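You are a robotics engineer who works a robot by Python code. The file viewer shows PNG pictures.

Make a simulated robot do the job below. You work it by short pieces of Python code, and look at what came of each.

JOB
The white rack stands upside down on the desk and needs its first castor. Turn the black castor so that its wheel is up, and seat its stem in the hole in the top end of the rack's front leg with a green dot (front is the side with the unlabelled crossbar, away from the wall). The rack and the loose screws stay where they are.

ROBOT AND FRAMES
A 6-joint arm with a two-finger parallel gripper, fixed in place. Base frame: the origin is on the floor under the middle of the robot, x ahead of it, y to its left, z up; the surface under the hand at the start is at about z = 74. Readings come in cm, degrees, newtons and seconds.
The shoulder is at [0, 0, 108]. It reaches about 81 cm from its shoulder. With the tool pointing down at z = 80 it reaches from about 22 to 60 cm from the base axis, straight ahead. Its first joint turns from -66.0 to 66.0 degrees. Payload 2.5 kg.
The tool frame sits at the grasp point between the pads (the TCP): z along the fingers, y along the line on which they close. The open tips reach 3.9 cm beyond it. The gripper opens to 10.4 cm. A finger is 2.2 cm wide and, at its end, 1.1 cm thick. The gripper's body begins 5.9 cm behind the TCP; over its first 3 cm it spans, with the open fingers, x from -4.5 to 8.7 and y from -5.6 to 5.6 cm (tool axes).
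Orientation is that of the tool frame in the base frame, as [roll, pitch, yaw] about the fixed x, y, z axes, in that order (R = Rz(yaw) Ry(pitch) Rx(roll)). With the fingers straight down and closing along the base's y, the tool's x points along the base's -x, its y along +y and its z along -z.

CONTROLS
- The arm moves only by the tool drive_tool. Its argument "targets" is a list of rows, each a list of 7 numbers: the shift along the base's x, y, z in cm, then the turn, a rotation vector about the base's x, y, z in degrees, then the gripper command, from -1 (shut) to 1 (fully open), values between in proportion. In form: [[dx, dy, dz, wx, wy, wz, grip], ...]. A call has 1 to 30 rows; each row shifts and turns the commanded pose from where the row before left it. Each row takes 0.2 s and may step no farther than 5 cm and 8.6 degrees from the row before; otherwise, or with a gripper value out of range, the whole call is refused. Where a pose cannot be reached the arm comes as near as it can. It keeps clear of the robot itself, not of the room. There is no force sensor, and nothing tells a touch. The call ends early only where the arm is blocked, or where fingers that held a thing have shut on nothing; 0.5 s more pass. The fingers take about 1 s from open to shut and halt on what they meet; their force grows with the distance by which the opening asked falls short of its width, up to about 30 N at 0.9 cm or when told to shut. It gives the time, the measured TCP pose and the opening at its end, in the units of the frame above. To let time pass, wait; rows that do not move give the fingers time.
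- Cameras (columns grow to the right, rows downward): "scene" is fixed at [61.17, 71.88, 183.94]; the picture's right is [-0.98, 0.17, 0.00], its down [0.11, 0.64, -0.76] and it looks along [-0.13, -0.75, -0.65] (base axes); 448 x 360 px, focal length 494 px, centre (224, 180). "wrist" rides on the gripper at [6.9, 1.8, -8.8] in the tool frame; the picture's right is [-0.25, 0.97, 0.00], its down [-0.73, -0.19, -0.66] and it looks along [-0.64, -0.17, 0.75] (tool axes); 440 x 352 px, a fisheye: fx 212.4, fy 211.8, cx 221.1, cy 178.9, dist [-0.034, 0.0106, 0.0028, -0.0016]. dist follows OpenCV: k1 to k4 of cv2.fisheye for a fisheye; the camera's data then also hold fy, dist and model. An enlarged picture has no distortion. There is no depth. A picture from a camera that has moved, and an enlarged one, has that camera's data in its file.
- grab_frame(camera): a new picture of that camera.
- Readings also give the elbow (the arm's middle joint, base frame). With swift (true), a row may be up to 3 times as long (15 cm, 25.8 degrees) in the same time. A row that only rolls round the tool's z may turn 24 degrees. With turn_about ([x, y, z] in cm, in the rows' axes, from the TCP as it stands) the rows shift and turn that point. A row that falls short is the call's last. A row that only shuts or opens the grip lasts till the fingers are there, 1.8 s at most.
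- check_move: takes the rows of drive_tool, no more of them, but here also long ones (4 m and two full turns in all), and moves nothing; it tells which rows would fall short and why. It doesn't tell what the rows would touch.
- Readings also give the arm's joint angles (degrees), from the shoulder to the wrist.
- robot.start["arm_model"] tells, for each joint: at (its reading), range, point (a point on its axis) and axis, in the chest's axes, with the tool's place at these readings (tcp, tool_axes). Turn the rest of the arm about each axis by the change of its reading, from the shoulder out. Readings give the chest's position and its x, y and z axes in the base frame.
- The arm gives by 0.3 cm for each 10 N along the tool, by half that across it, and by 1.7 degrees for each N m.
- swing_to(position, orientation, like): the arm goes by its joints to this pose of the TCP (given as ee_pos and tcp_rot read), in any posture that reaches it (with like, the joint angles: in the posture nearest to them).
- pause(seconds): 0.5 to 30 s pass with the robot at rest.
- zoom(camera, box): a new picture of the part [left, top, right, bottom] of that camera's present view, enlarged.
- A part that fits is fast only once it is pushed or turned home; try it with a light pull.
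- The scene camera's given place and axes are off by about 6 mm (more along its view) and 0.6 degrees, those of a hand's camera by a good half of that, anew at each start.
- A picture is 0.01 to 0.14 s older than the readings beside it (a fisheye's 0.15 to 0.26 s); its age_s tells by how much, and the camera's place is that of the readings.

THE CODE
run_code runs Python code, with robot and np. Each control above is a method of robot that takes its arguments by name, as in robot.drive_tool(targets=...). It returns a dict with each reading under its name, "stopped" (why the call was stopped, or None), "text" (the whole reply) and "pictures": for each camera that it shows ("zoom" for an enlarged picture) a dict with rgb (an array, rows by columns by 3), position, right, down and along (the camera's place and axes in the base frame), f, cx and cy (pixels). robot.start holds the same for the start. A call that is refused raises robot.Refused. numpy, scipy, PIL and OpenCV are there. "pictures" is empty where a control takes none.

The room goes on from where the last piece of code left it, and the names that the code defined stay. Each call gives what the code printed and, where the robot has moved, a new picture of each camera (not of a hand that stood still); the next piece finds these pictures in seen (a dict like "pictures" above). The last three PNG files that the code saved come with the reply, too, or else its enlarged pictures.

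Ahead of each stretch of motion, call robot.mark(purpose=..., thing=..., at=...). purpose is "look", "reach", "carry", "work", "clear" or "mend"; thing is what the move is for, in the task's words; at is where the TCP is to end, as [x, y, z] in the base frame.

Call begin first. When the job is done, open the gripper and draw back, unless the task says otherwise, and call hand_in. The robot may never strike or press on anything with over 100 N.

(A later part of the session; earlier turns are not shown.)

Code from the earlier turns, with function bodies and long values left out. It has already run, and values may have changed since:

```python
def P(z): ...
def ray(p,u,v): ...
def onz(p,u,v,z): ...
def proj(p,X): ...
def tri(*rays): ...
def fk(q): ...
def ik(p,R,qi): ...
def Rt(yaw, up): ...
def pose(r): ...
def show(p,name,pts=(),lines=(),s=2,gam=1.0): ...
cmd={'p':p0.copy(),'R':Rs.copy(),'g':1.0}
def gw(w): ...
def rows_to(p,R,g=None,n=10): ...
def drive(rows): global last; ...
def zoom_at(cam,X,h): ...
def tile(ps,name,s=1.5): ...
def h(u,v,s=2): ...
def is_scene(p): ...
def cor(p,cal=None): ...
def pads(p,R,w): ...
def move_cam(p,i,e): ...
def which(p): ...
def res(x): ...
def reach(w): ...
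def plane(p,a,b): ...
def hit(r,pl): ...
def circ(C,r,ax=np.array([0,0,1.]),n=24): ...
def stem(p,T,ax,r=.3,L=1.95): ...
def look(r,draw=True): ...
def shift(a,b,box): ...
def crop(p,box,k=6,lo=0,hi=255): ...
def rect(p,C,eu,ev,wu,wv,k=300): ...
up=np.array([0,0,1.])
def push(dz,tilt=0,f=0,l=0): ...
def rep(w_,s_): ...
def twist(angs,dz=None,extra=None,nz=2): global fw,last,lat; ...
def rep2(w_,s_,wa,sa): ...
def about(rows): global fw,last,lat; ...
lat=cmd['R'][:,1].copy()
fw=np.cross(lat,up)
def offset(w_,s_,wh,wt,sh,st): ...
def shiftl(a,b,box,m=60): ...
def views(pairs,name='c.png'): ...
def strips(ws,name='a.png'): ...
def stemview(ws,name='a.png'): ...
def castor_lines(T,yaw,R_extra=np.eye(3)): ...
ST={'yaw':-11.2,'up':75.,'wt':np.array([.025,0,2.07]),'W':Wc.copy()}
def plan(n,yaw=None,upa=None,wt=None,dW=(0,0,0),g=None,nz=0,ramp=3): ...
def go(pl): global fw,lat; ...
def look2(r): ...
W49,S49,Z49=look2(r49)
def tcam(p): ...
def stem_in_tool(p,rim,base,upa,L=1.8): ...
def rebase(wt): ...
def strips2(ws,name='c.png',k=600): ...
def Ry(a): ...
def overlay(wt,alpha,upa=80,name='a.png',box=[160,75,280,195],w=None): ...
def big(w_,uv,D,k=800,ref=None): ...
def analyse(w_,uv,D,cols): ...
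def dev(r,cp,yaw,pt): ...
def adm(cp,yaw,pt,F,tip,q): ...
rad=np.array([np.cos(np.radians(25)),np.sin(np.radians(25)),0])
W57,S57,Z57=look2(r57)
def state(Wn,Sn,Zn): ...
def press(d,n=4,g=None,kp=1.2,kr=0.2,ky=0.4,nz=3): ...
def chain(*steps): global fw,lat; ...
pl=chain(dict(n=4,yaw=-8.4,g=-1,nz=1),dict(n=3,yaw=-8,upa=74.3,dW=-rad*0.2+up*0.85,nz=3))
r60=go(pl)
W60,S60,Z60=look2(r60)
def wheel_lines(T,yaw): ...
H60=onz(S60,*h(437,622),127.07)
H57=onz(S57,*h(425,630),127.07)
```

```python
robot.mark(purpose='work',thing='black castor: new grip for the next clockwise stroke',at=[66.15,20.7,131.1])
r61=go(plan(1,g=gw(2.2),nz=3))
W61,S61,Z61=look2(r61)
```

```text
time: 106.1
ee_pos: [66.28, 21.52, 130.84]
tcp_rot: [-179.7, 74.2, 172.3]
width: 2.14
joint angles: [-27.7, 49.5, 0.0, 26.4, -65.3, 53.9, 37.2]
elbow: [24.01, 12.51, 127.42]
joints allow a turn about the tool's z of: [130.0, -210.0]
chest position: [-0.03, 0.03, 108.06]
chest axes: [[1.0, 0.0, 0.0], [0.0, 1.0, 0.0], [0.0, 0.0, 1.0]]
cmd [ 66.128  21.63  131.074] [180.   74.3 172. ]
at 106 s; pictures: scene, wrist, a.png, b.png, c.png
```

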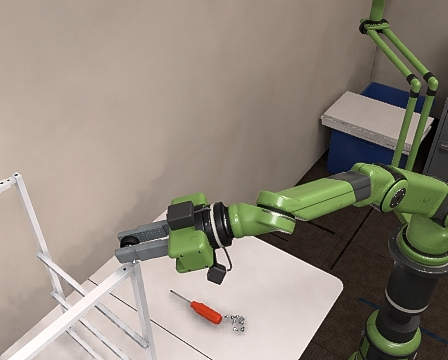

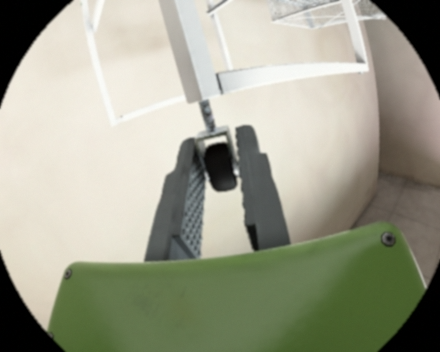

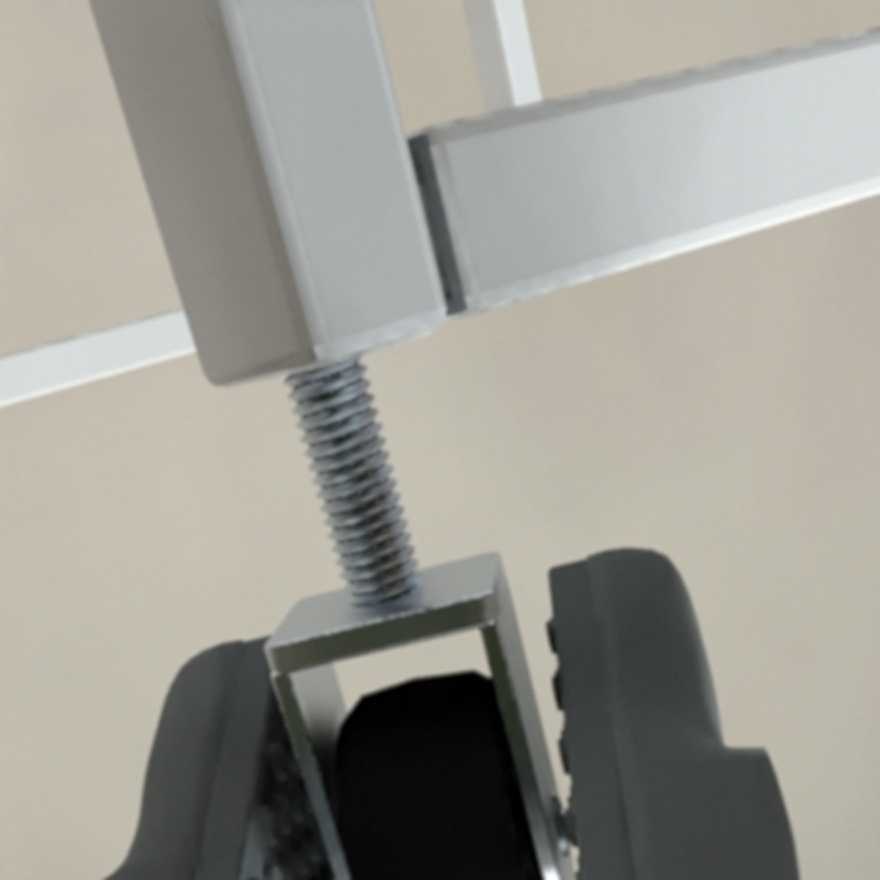

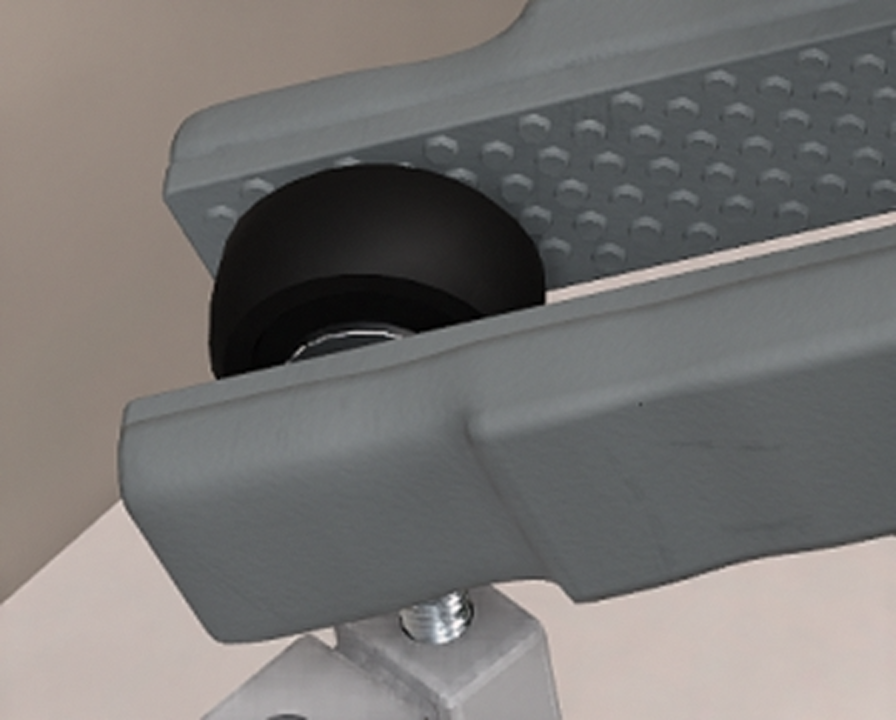

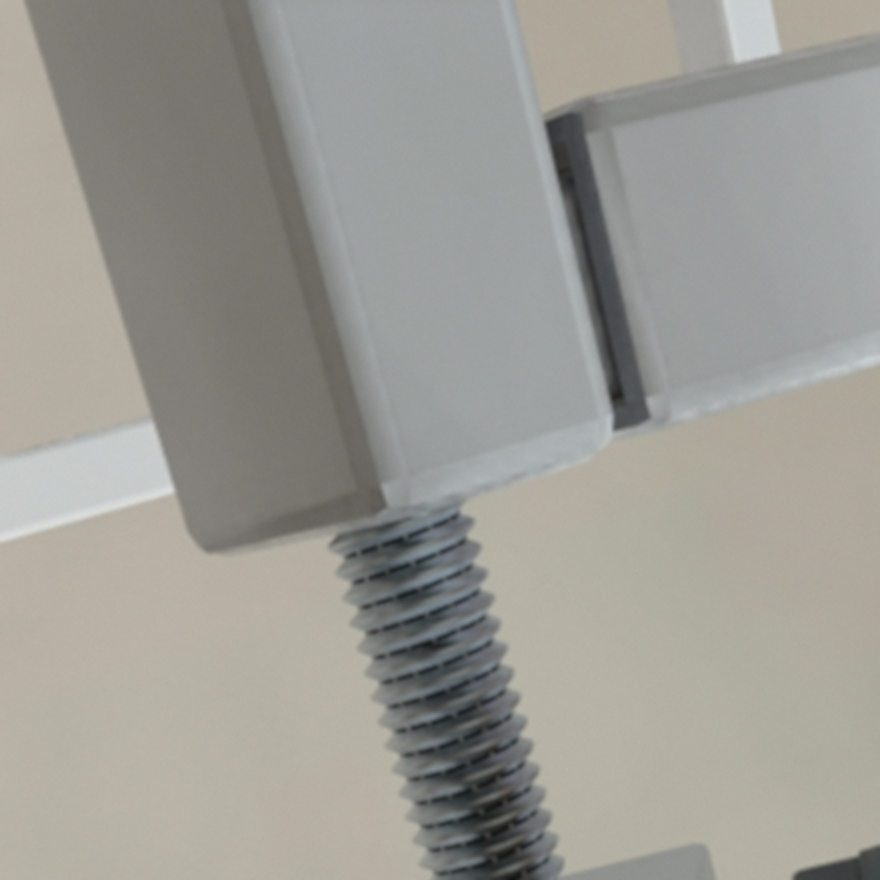

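```python
rebase([-.27,0,.72])
pl=chain(dict(n=1,g=gw(4.3),nz=0),dict(n=12,yaw=51,upa=79.5,wt=[0,0,1.4],nz=2))
print(robot.check_move(targets=pl[0])['text'])
r62=go(pl)
W62,S62,Z62=look2(r62)
o62=overlay([0,0,1.4],-31,upa=79.5,w=4.3)
```

```text
every row is in reach
time: 109.8
ee_pos: [66.26, 20.41, 131.2]
tcp_rot: [178.9, 79.5, -129.9]
width: 4.24
joint angles: [-4.8, 53.9, 0.0, 20.7, 46.8, 61.7, -77.7]
elbow: [28.36, 2.29, 125.24]
joints allow a turn about the tool's z of: [250.0, -100.0]
chest position: [-0.03, 0.03, 108.06]
chest axes: [[1.0, 0.0, 0.0], [0.0, 1.0, 0.0], [0.0, 0.0, 1.0]]
cmd [ 66.021  20.453 131.394] [-180.    79.5 -129. ]
at 110 s; pictures: scene, wrist, b.png, c.png, a.png
```

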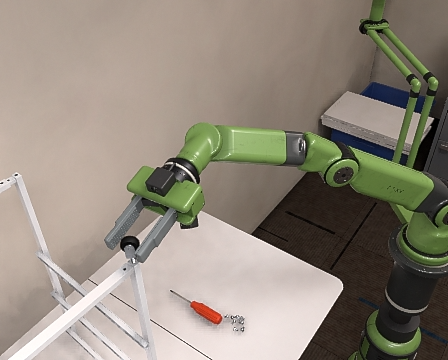

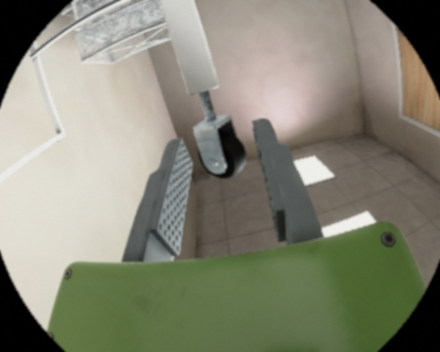

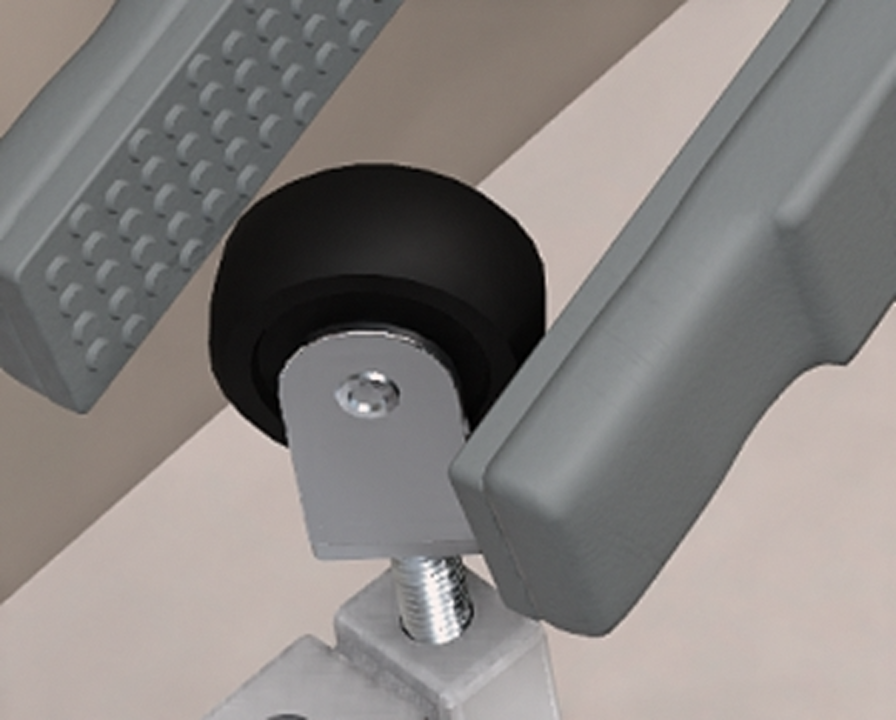

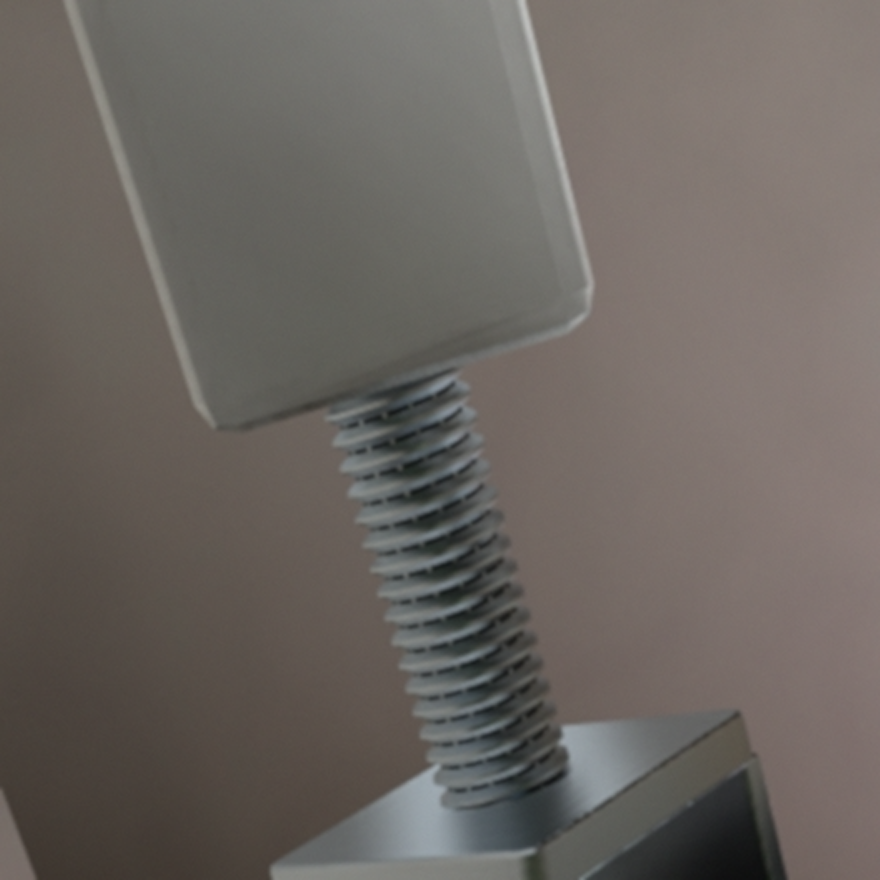

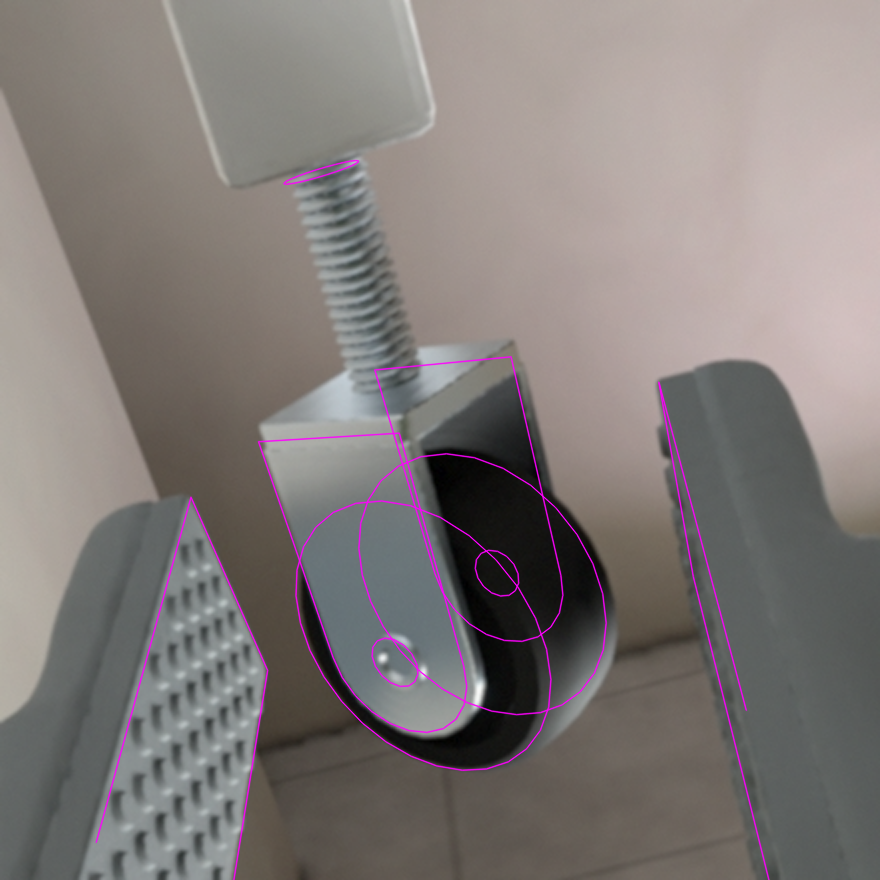

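```python
rebase([0.02,0.06,1.36])
pl=chain(dict(n=1,wt=[0.02,-0.03,1.3],g=gw(3.1),nz=1),dict(n=1,g=gw(2.25),nz=3))
r63=go(pl)
W63,S63,Z63=look2(r63)
o63=overlay([0,0,1.3],-31,upa=79.5,w=r63['width'])
```

```text
time: 111.4
ee_pos: [66.2, 20.66, 131.29]
tcp_rot: [-179.9, 79.2, -128.8]
width: 2.86
joint angles: [-5.0, 54.2, 0.0, 19.9, 45.9, 62.0, -77.1]
elbow: [27.9, 2.63, 124.94]
joints allow a turn about the tool's z of: [250.0, -100.0]
chest position: [-0.03, 0.03, 108.06]
chest axes: [[1.0, 0.0, 0.0], [0.0, 1.0, 0.0], [0.0, 0.0, 1.0]]
cmd [ 65.988  20.556 131.383] [ 180.    79.5 -129. ]
at 111 s; pictures: scene, wrist, b.png, c.png, a.png
```

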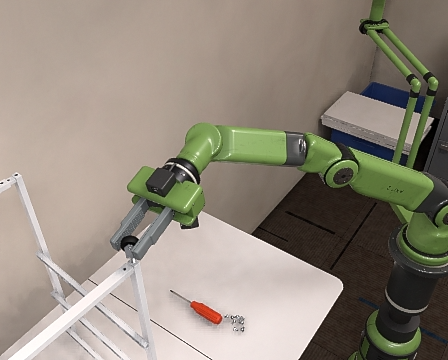

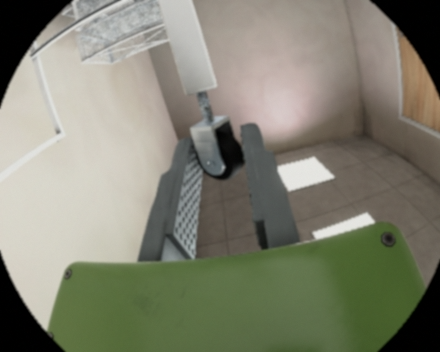

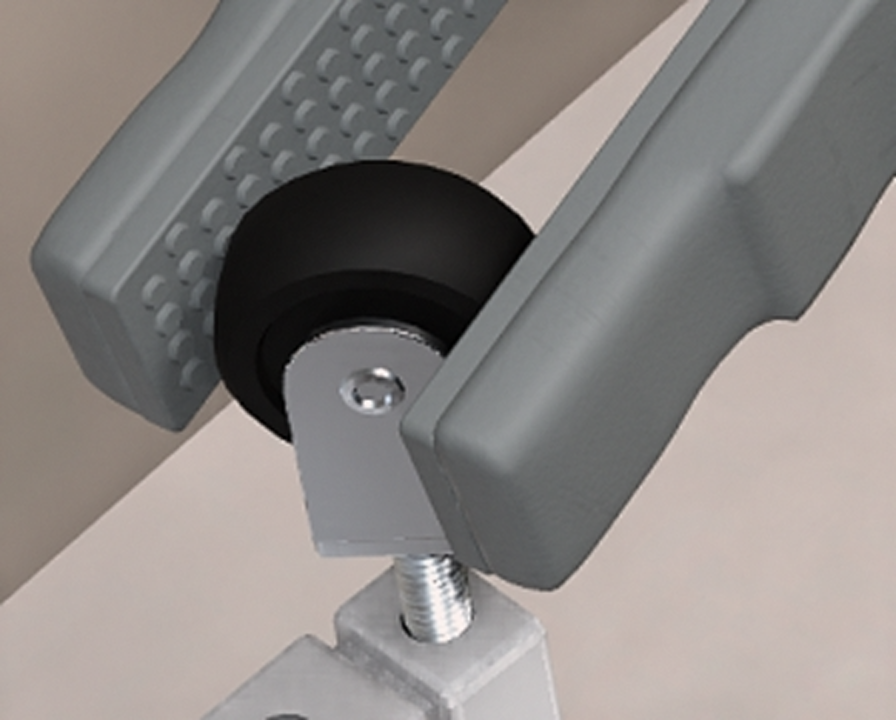

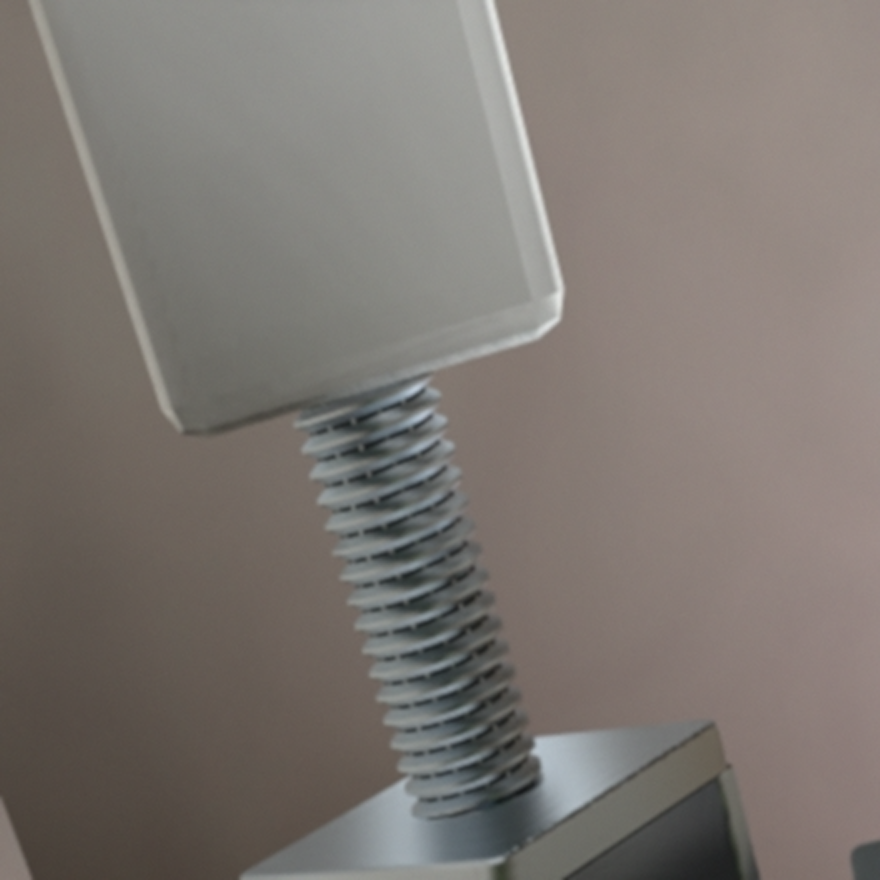

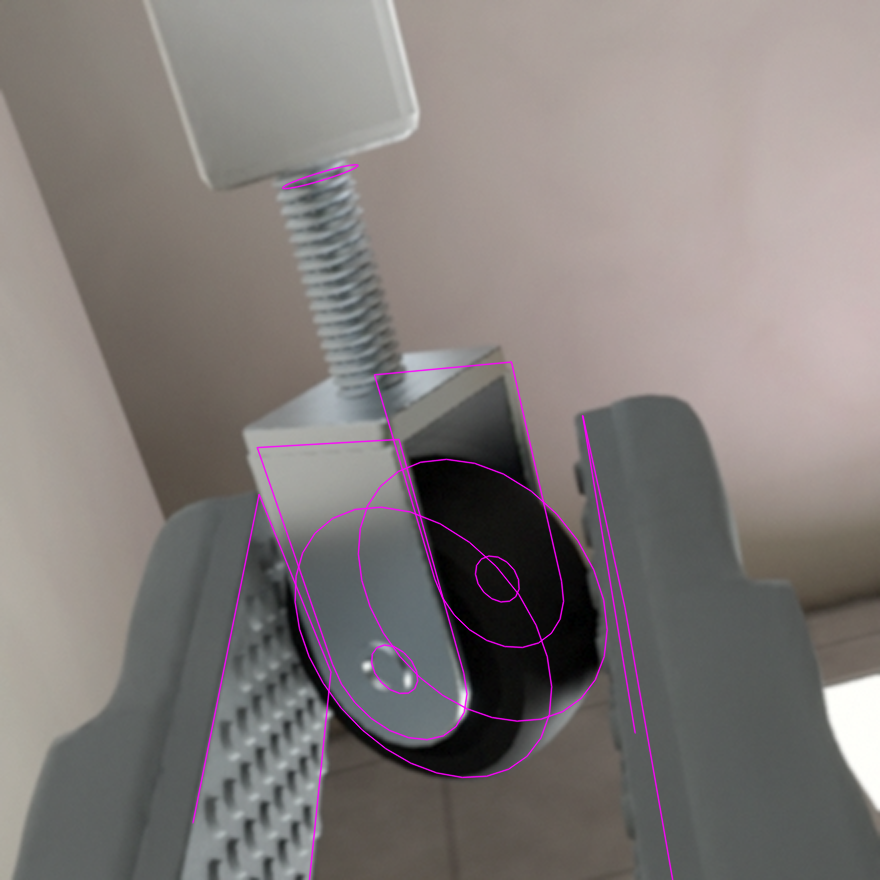

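```python
robot.mark(purpose='work',thing='black castor: turn its stem clockwise into the thread',at=[65.7,21.95,131.1])
rebase([0,0,1.28])
pl=chain(dict(n=2,dW=rad*.09-up*.5),dict(n=18,yaw=-15,dW=(.08,-.04,0),nz=2))
print(robot.check_move(targets=pl[0])['text'])
r64=go(pl)
W64,S64,Z64=look2(r64)
o64=overlay([0,-.04,1.3],-31,upa=79.5,w=r64['width'])
```

```text
every row is in reach
time: 116.2
ee_pos: [65.94, 21.73, 131.25]
tcp_rot: [-180.0, 79.8, 165.4]
width: 2.86
joint angles: [-30.4, 51.7, 0.0, 25.6, -80.7, 58.7, 48.2]
elbow: [23.58, 13.85, 126.18]
joints allow a turn about the tool's z of: [120.0, -220.0]
chest position: [-0.04, 0.03, 108.06]
chest axes: [[1.0, 0.0, 0.0001], [0.0, 1.0, 0.0], [-0.0001, 0.0, 1.0]]
cmd [ 65.726  21.858 130.883] [180.   79.5 165. ]
at 116 s; pictures: scene, wrist, b.png, c.png, a.png
```

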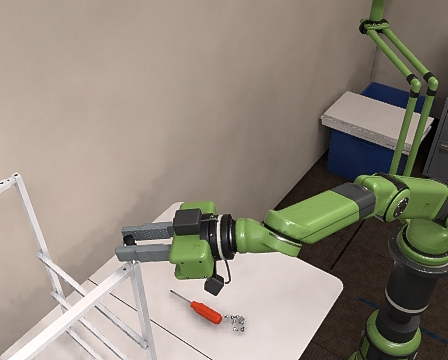

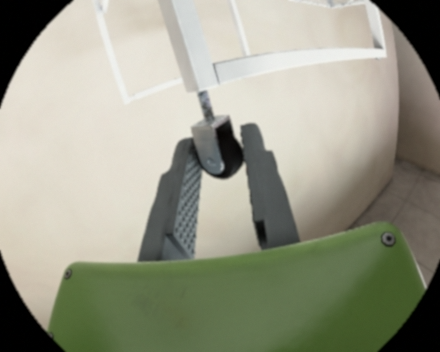

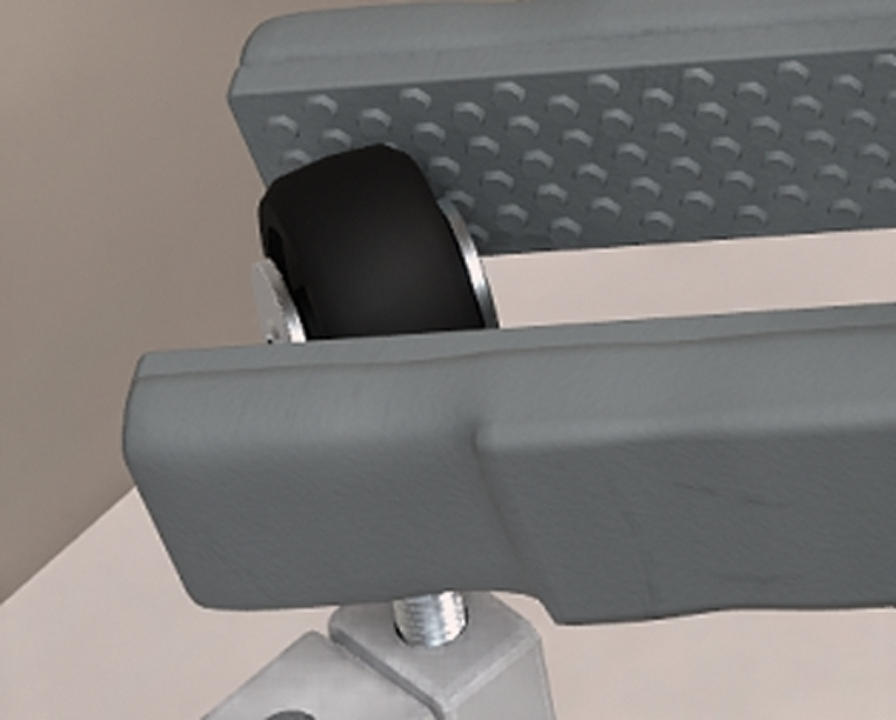

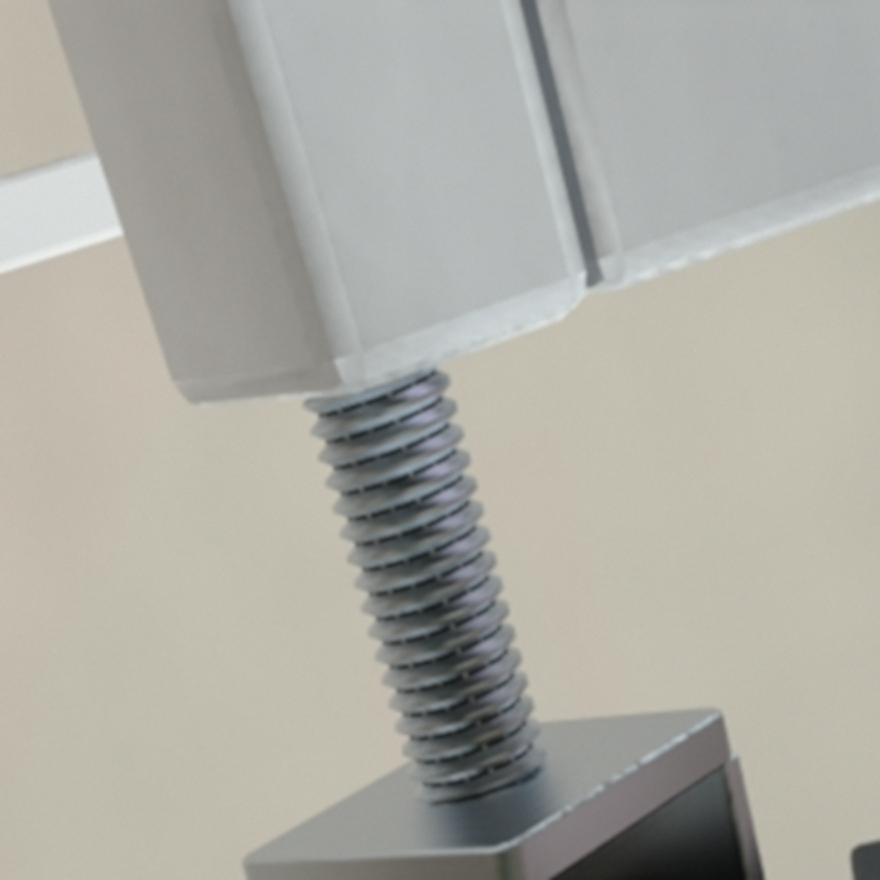

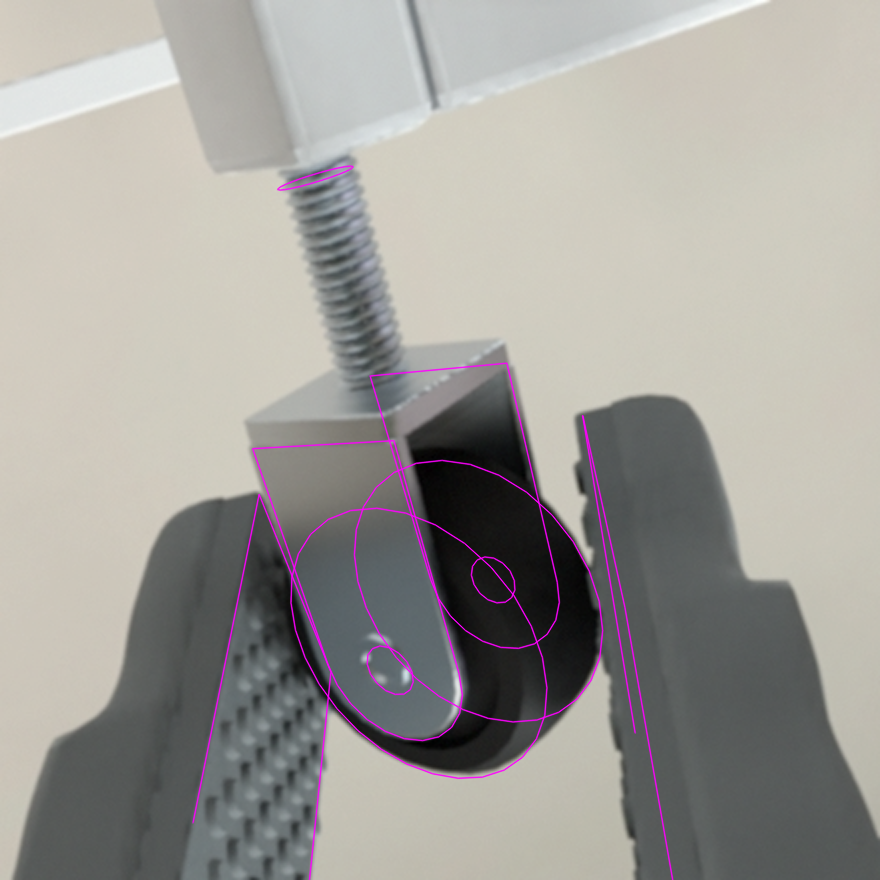

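```python
robot.mark(purpose='work',thing='black castor: new grip for the next clockwise stroke',at=[66.2,20.6,131.2])
r65=go(plan(2,dW=-rad*.06+up*.5,nz=2))
W65,S65,Z65=look2(r65)
H65=onz(S65,*h(431,621),127.07);print(H65)
show(S65,'b.png',lines=castor_lines(H65-.2*up,16)+wheel_lines(H65-.2*up,16),gam=.6)
o65=overlay([0,-.04,1.3],-31,upa=79.5,w=r65['width'])
```

```text
time: 117.1
ee_pos: [65.97, 21.69, 131.27]
tcp_rot: [-179.9, 79.5, 165.4]
width: 2.86
joint angles: [-30.3, 52.4, 0.0, 23.7, -79.6, 59.6, 46.1]
elbow: [24.16, 14.0, 126.11]
joints allow a turn about the tool's z of: [140.0, -220.0]
chest position: [-0.03, 0.03, 108.06]
chest axes: [[1.0, 0.0, 0.0], [0.0, 1.0, 0.0], [0.0, 0.0, 1.0]]
cmd [ 65.671  21.832 131.383] [180.   79.5 165. ]
[ 66.991  21.593 127.07 ]
at 117 s; pictures: scene, wrist, c.png, b.png, a.png
```

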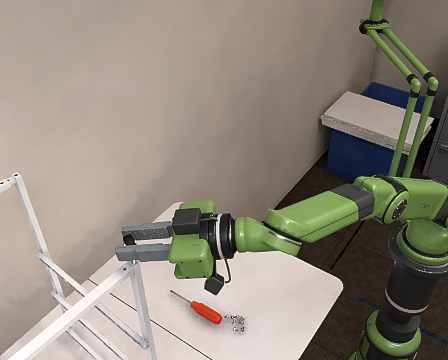

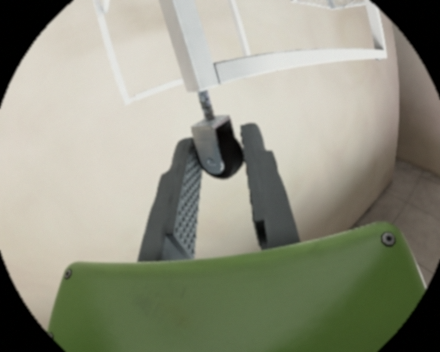

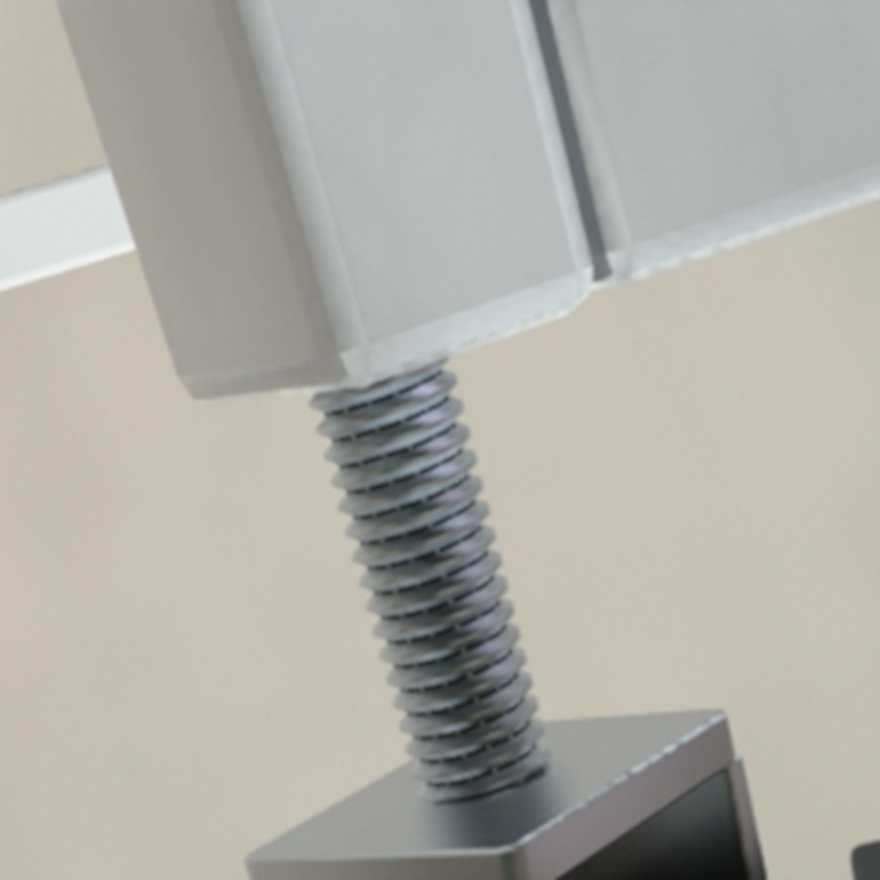

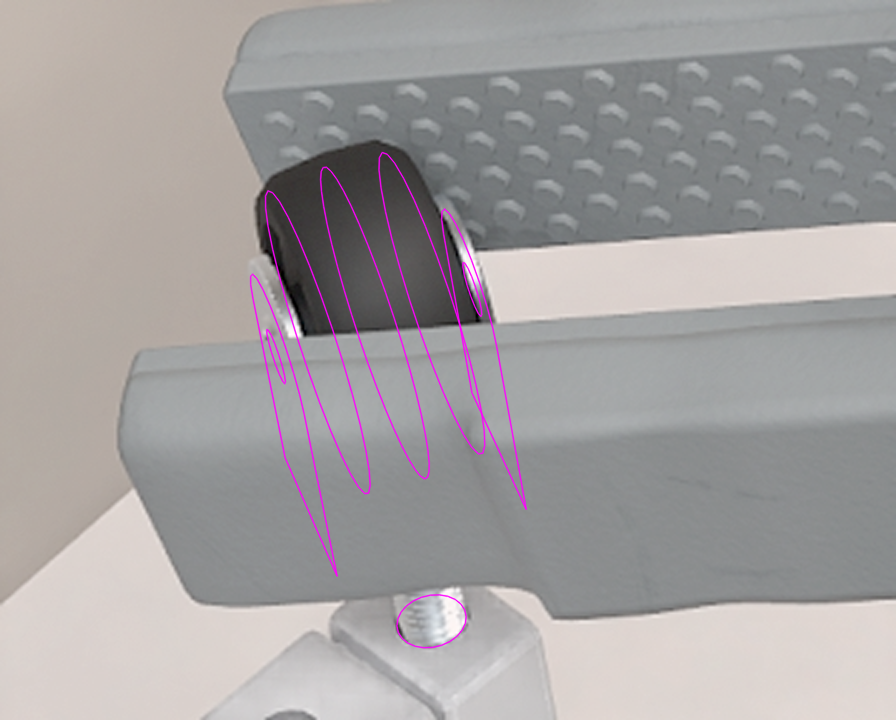

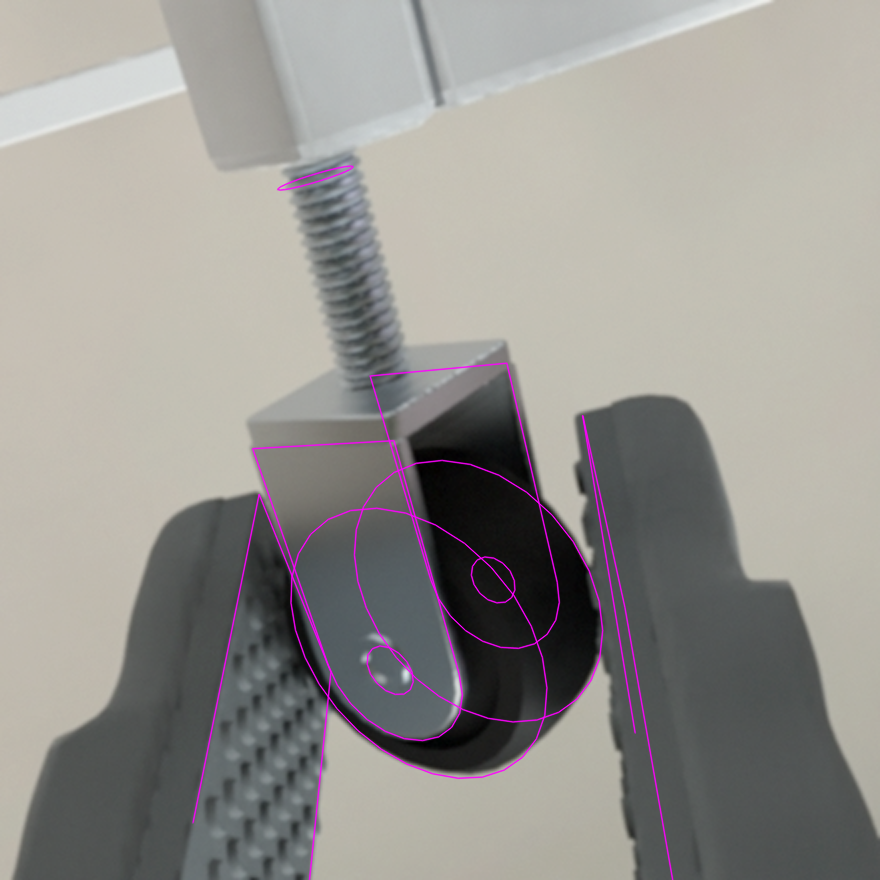

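```python
r66=go(plan(1,g=gw(3.4),nz=2))
W66,S66,Z66=look2(r66)
o66=overlay([0,-.04,1.3],-31,upa=79.5,w=r66['width'])
```

```text
time: 118.1
ee_pos: [65.98, 21.69, 131.25]
tcp_rot: [-179.9, 79.5, 165.4]
width: 3.36
joint angles: [-30.3, 52.4, 0.0, 23.8, -79.6, 59.6, 46.2]
elbow: [24.16, 14.0, 126.11]
joints allow a turn about the tool's z of: [140.0, -220.0]
chest position: [-0.03, 0.03, 108.06]
chest axes: [[1.0, 0.0, 0.0], [0.0, 1.0, 0.0], [0.0, 0.0, 1.0]]
cmd [ 65.671  21.832 131.383] [180.   79.5 165. ]
at 118 s; pictures: scene, wrist, b.png, c.png, a.png
```

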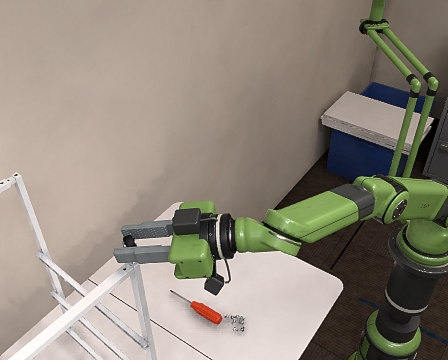

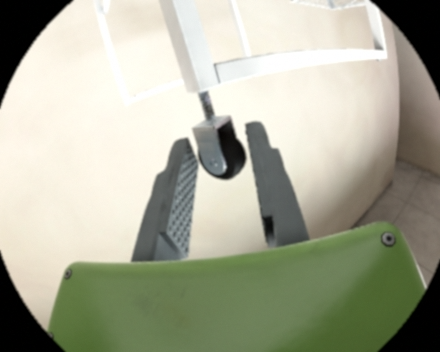

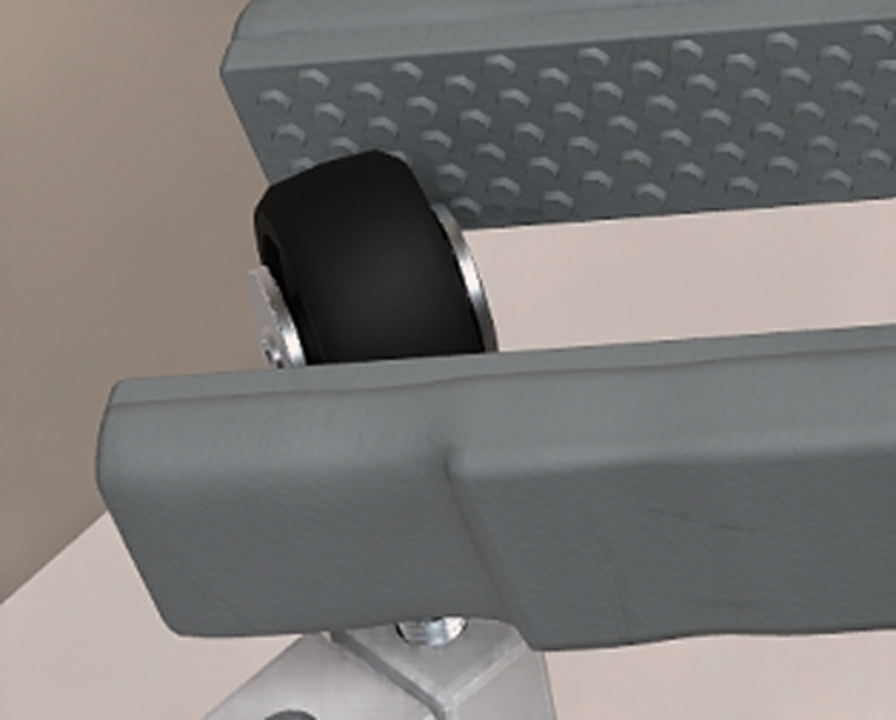

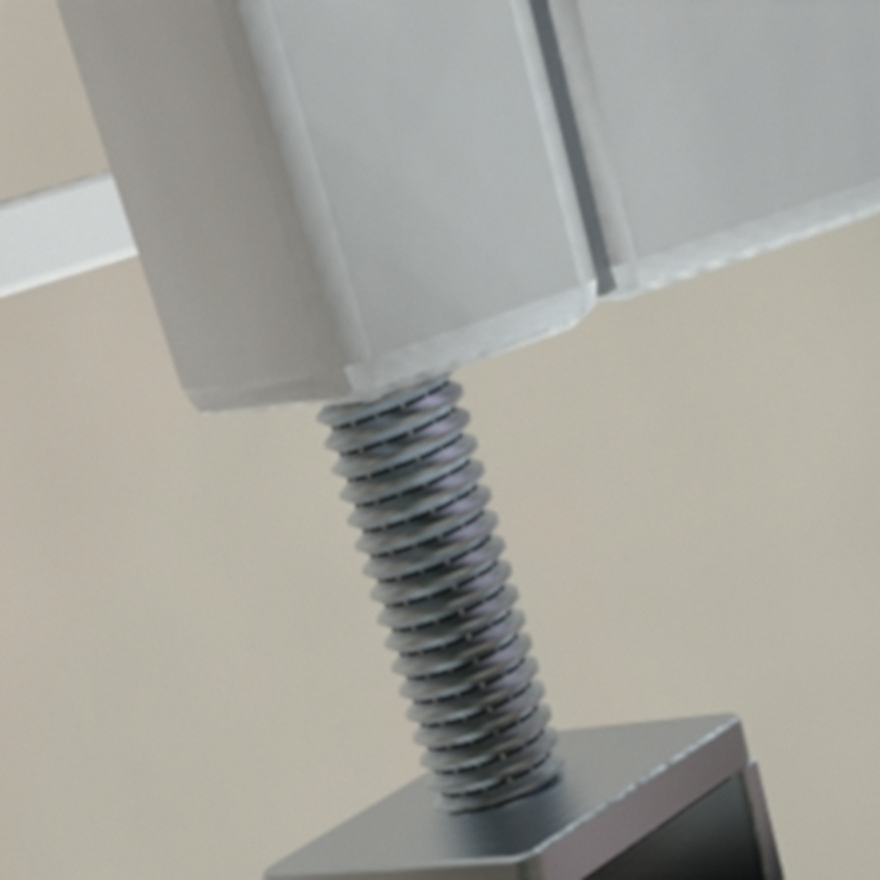

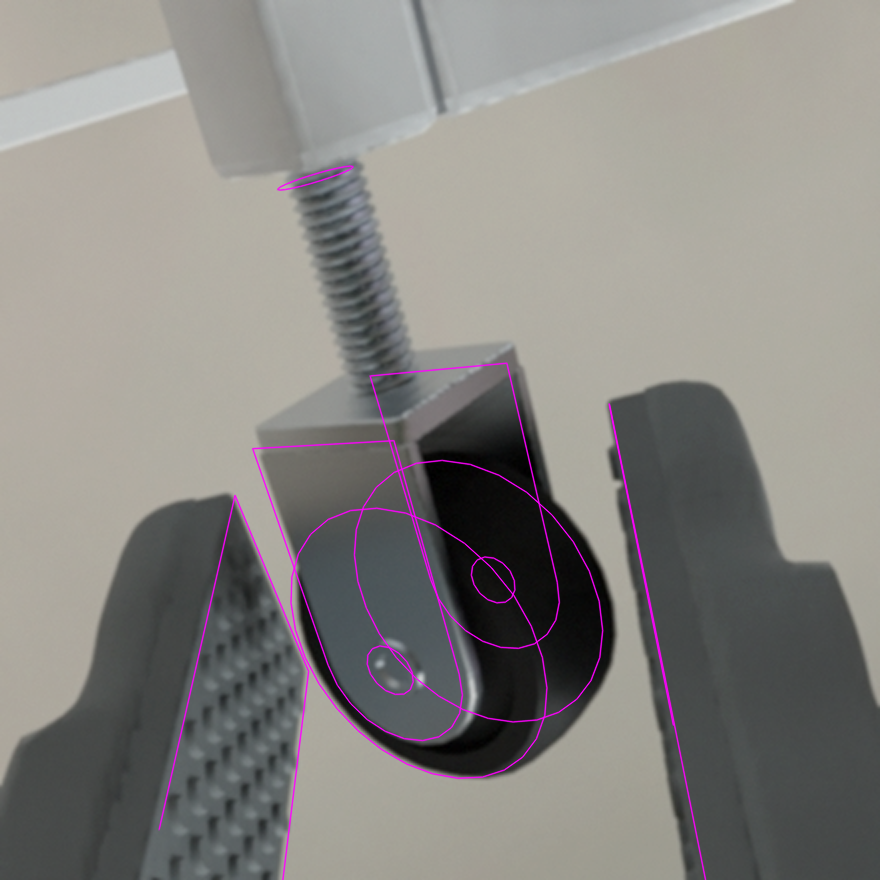

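```python
def back(Wt,yaw=51,wt=(0,0,1.35),n=12):
    pl=chain(dict(n=1,g=gw(4.3),nz=0),dict(n=n,yaw=yaw,upa=79.5,wt=list(wt),dW=np.array(Wt)-ST['W'],nz=2))
    return go(pl)
Wb=np.array([66.05,20.50,131.383])+Rt(51,79.5)@np.array([0,0,1.3]);print(Wb,ST['W'])
r67=back(Wb)
W67,S67,Z67=look2(r67)
o67=overlay([0,-.04,1.35],35,upa=79.5,w=r67['width'])
print('leg',shiftl(Z62,Z67,[150,330,300,450],80),shiftl(Z62,Z67,[500,230,620,360],80),'thread',shiftl(Z62,Z67,[330,440,540,700],12))
```

```text
[ 66.854  21.493 131.146] [ 66.887  21.506 131.15 ]
time: 122.2
ee_pos: [66.13, 20.49, 131.28]
tcp_rot: [-178.5, 79.4, -127.8]
width: 4.26
joint angles: [-5.0, 52.7, 0.0, 23.0, 47.5, 60.5, -78.8]
elbow: [27.66, 2.27, 125.89]
joints allow a turn about the tool's z of: [250.0, -100.0]
chest position: [-0.03, 0.03, 108.06]
chest axes: [[1.0, 0.0, 0.0], [0.0, 1.0, 0.0], [0.0, 0.0, 1.0]]
cmd [ 66.019  20.462 131.392] [ 180.    79.5 -129. ]
leg (-12.0, -7.0, 0.977) (-13.0, -4.0, 0.976) thread (-12.0, -1.5, 0.927)
at 122 s; pictures: scene, wrist, b.png, c.png, a.png
```

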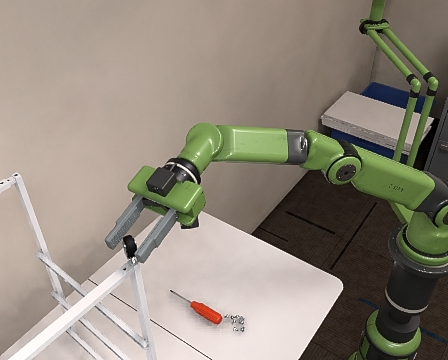

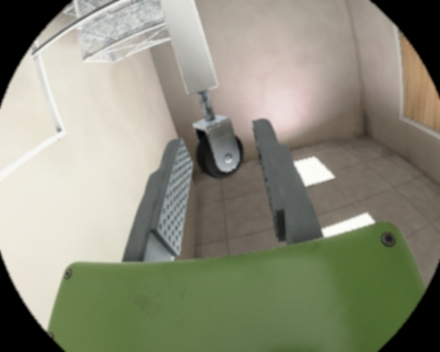

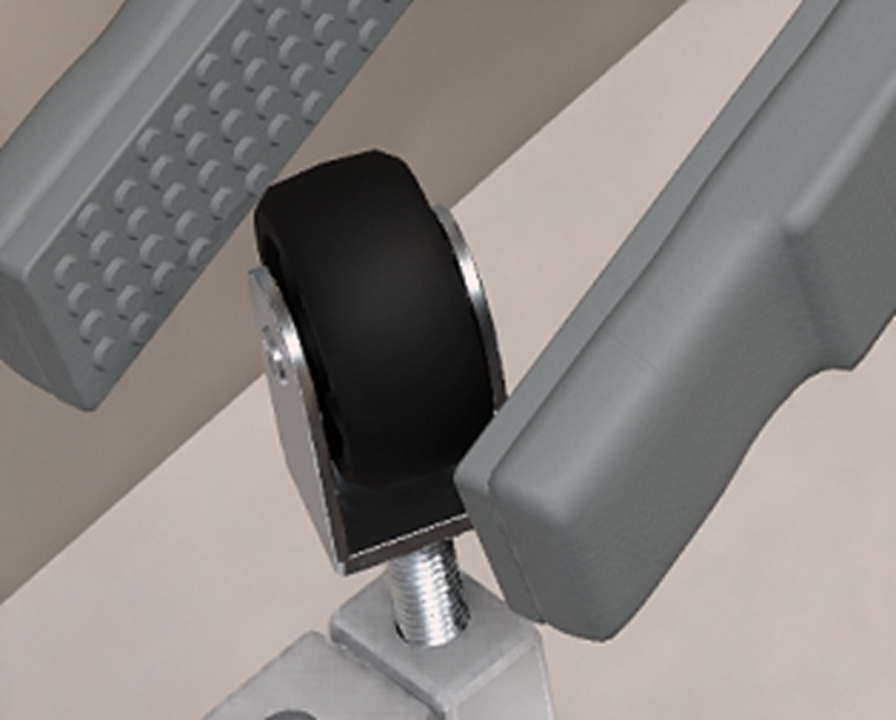

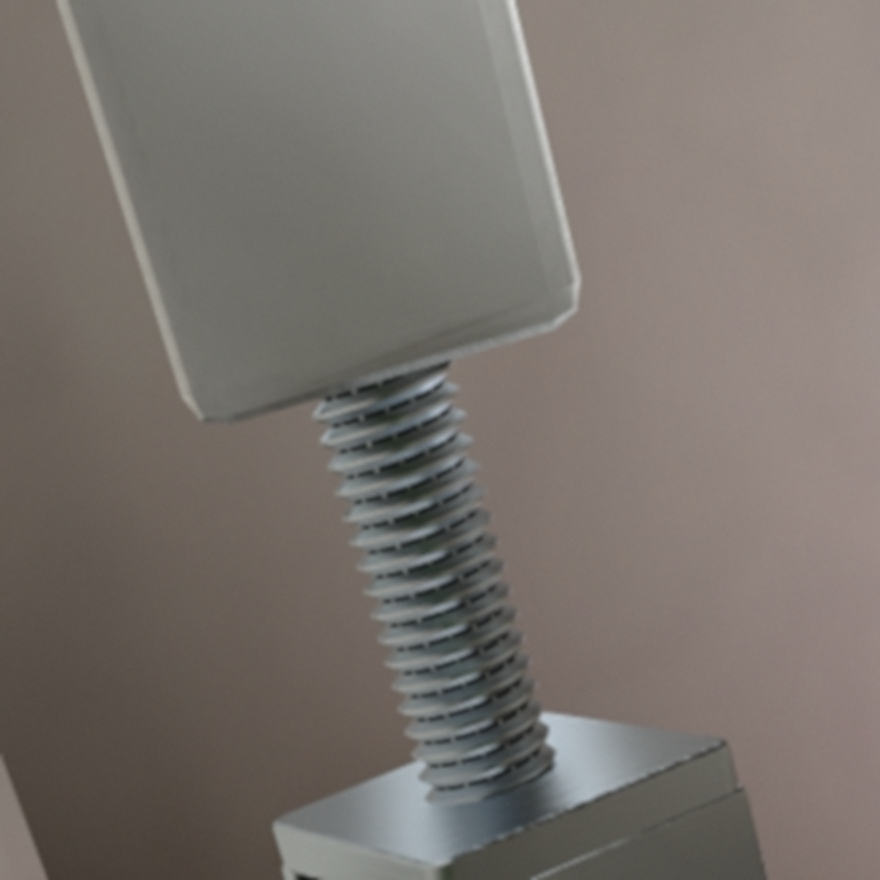

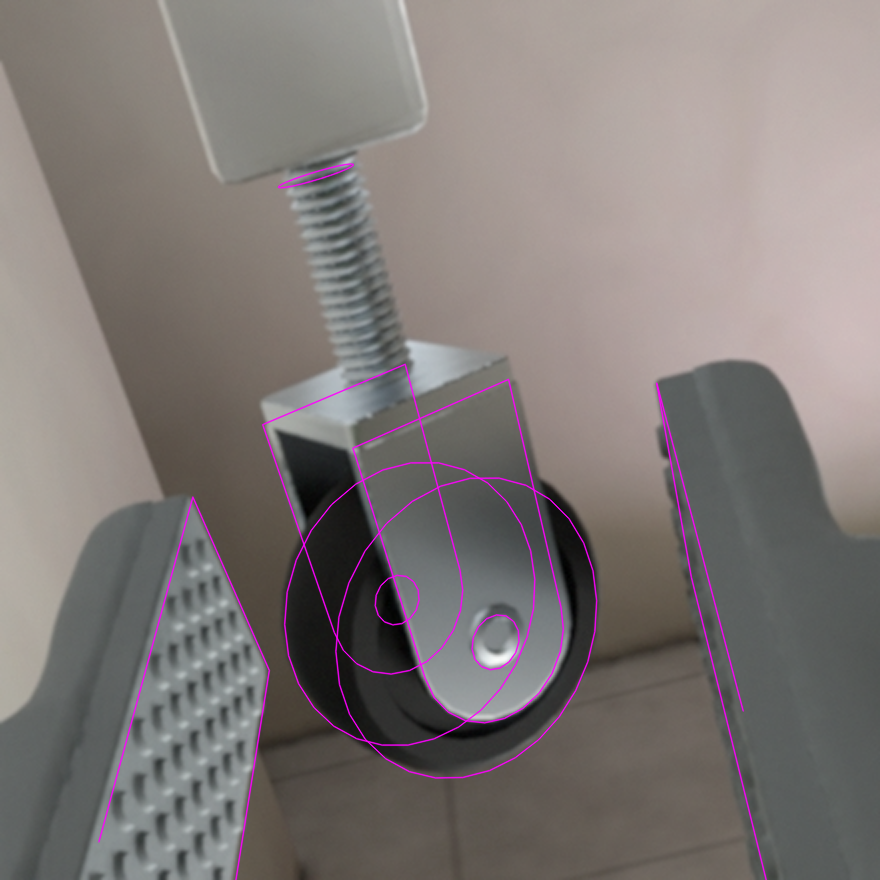

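```python
robot.mark(purpose='work',thing='black castor: turn its stem clockwise into the thread',at=[65.9,21.8,131.2])
rebase([0,0,1.35])
pl=chain(dict(n=1,g=gw(3.1),nz=0),dict(n=1,g=gw(2.25),nz=2),dict(n=2,dW=rad*.09-up*.5),dict(n=16,yaw=-15,dW=(.08,.07,0)),dict(n=2,dW=-rad*.07+up*.45,nz=2))
r68=go(pl)
W68,S68,Z68=look2(r68)
o68=overlay([0,-.04,1.35],35,upa=79.5,w=r68['width'])
```

```text
time: 128.5
ee_pos: [65.8, 21.93, 131.29]
tcp_rot: [180.0, 79.7, 165.2]
width: 2.91
joint angles: [-30.5, 52.4, 0.0, 23.9, -80.2, 59.6, 46.8]
elbow: [24.25, 14.11, 125.76]
joints allow a turn about the tool's z of: [140.0, -220.0]
chest position: [-0.03, 0.03, 108.06]
chest axes: [[1.0, 0.0, 0.0], [0.0, 1.0, 0.0], [0.0, 0.0, 1.0]]
cmd [ 65.67   21.915 131.342] [180.   79.5 165. ]
at 129 s; pictures: scene, wrist, b.png, c.png, a.png
```

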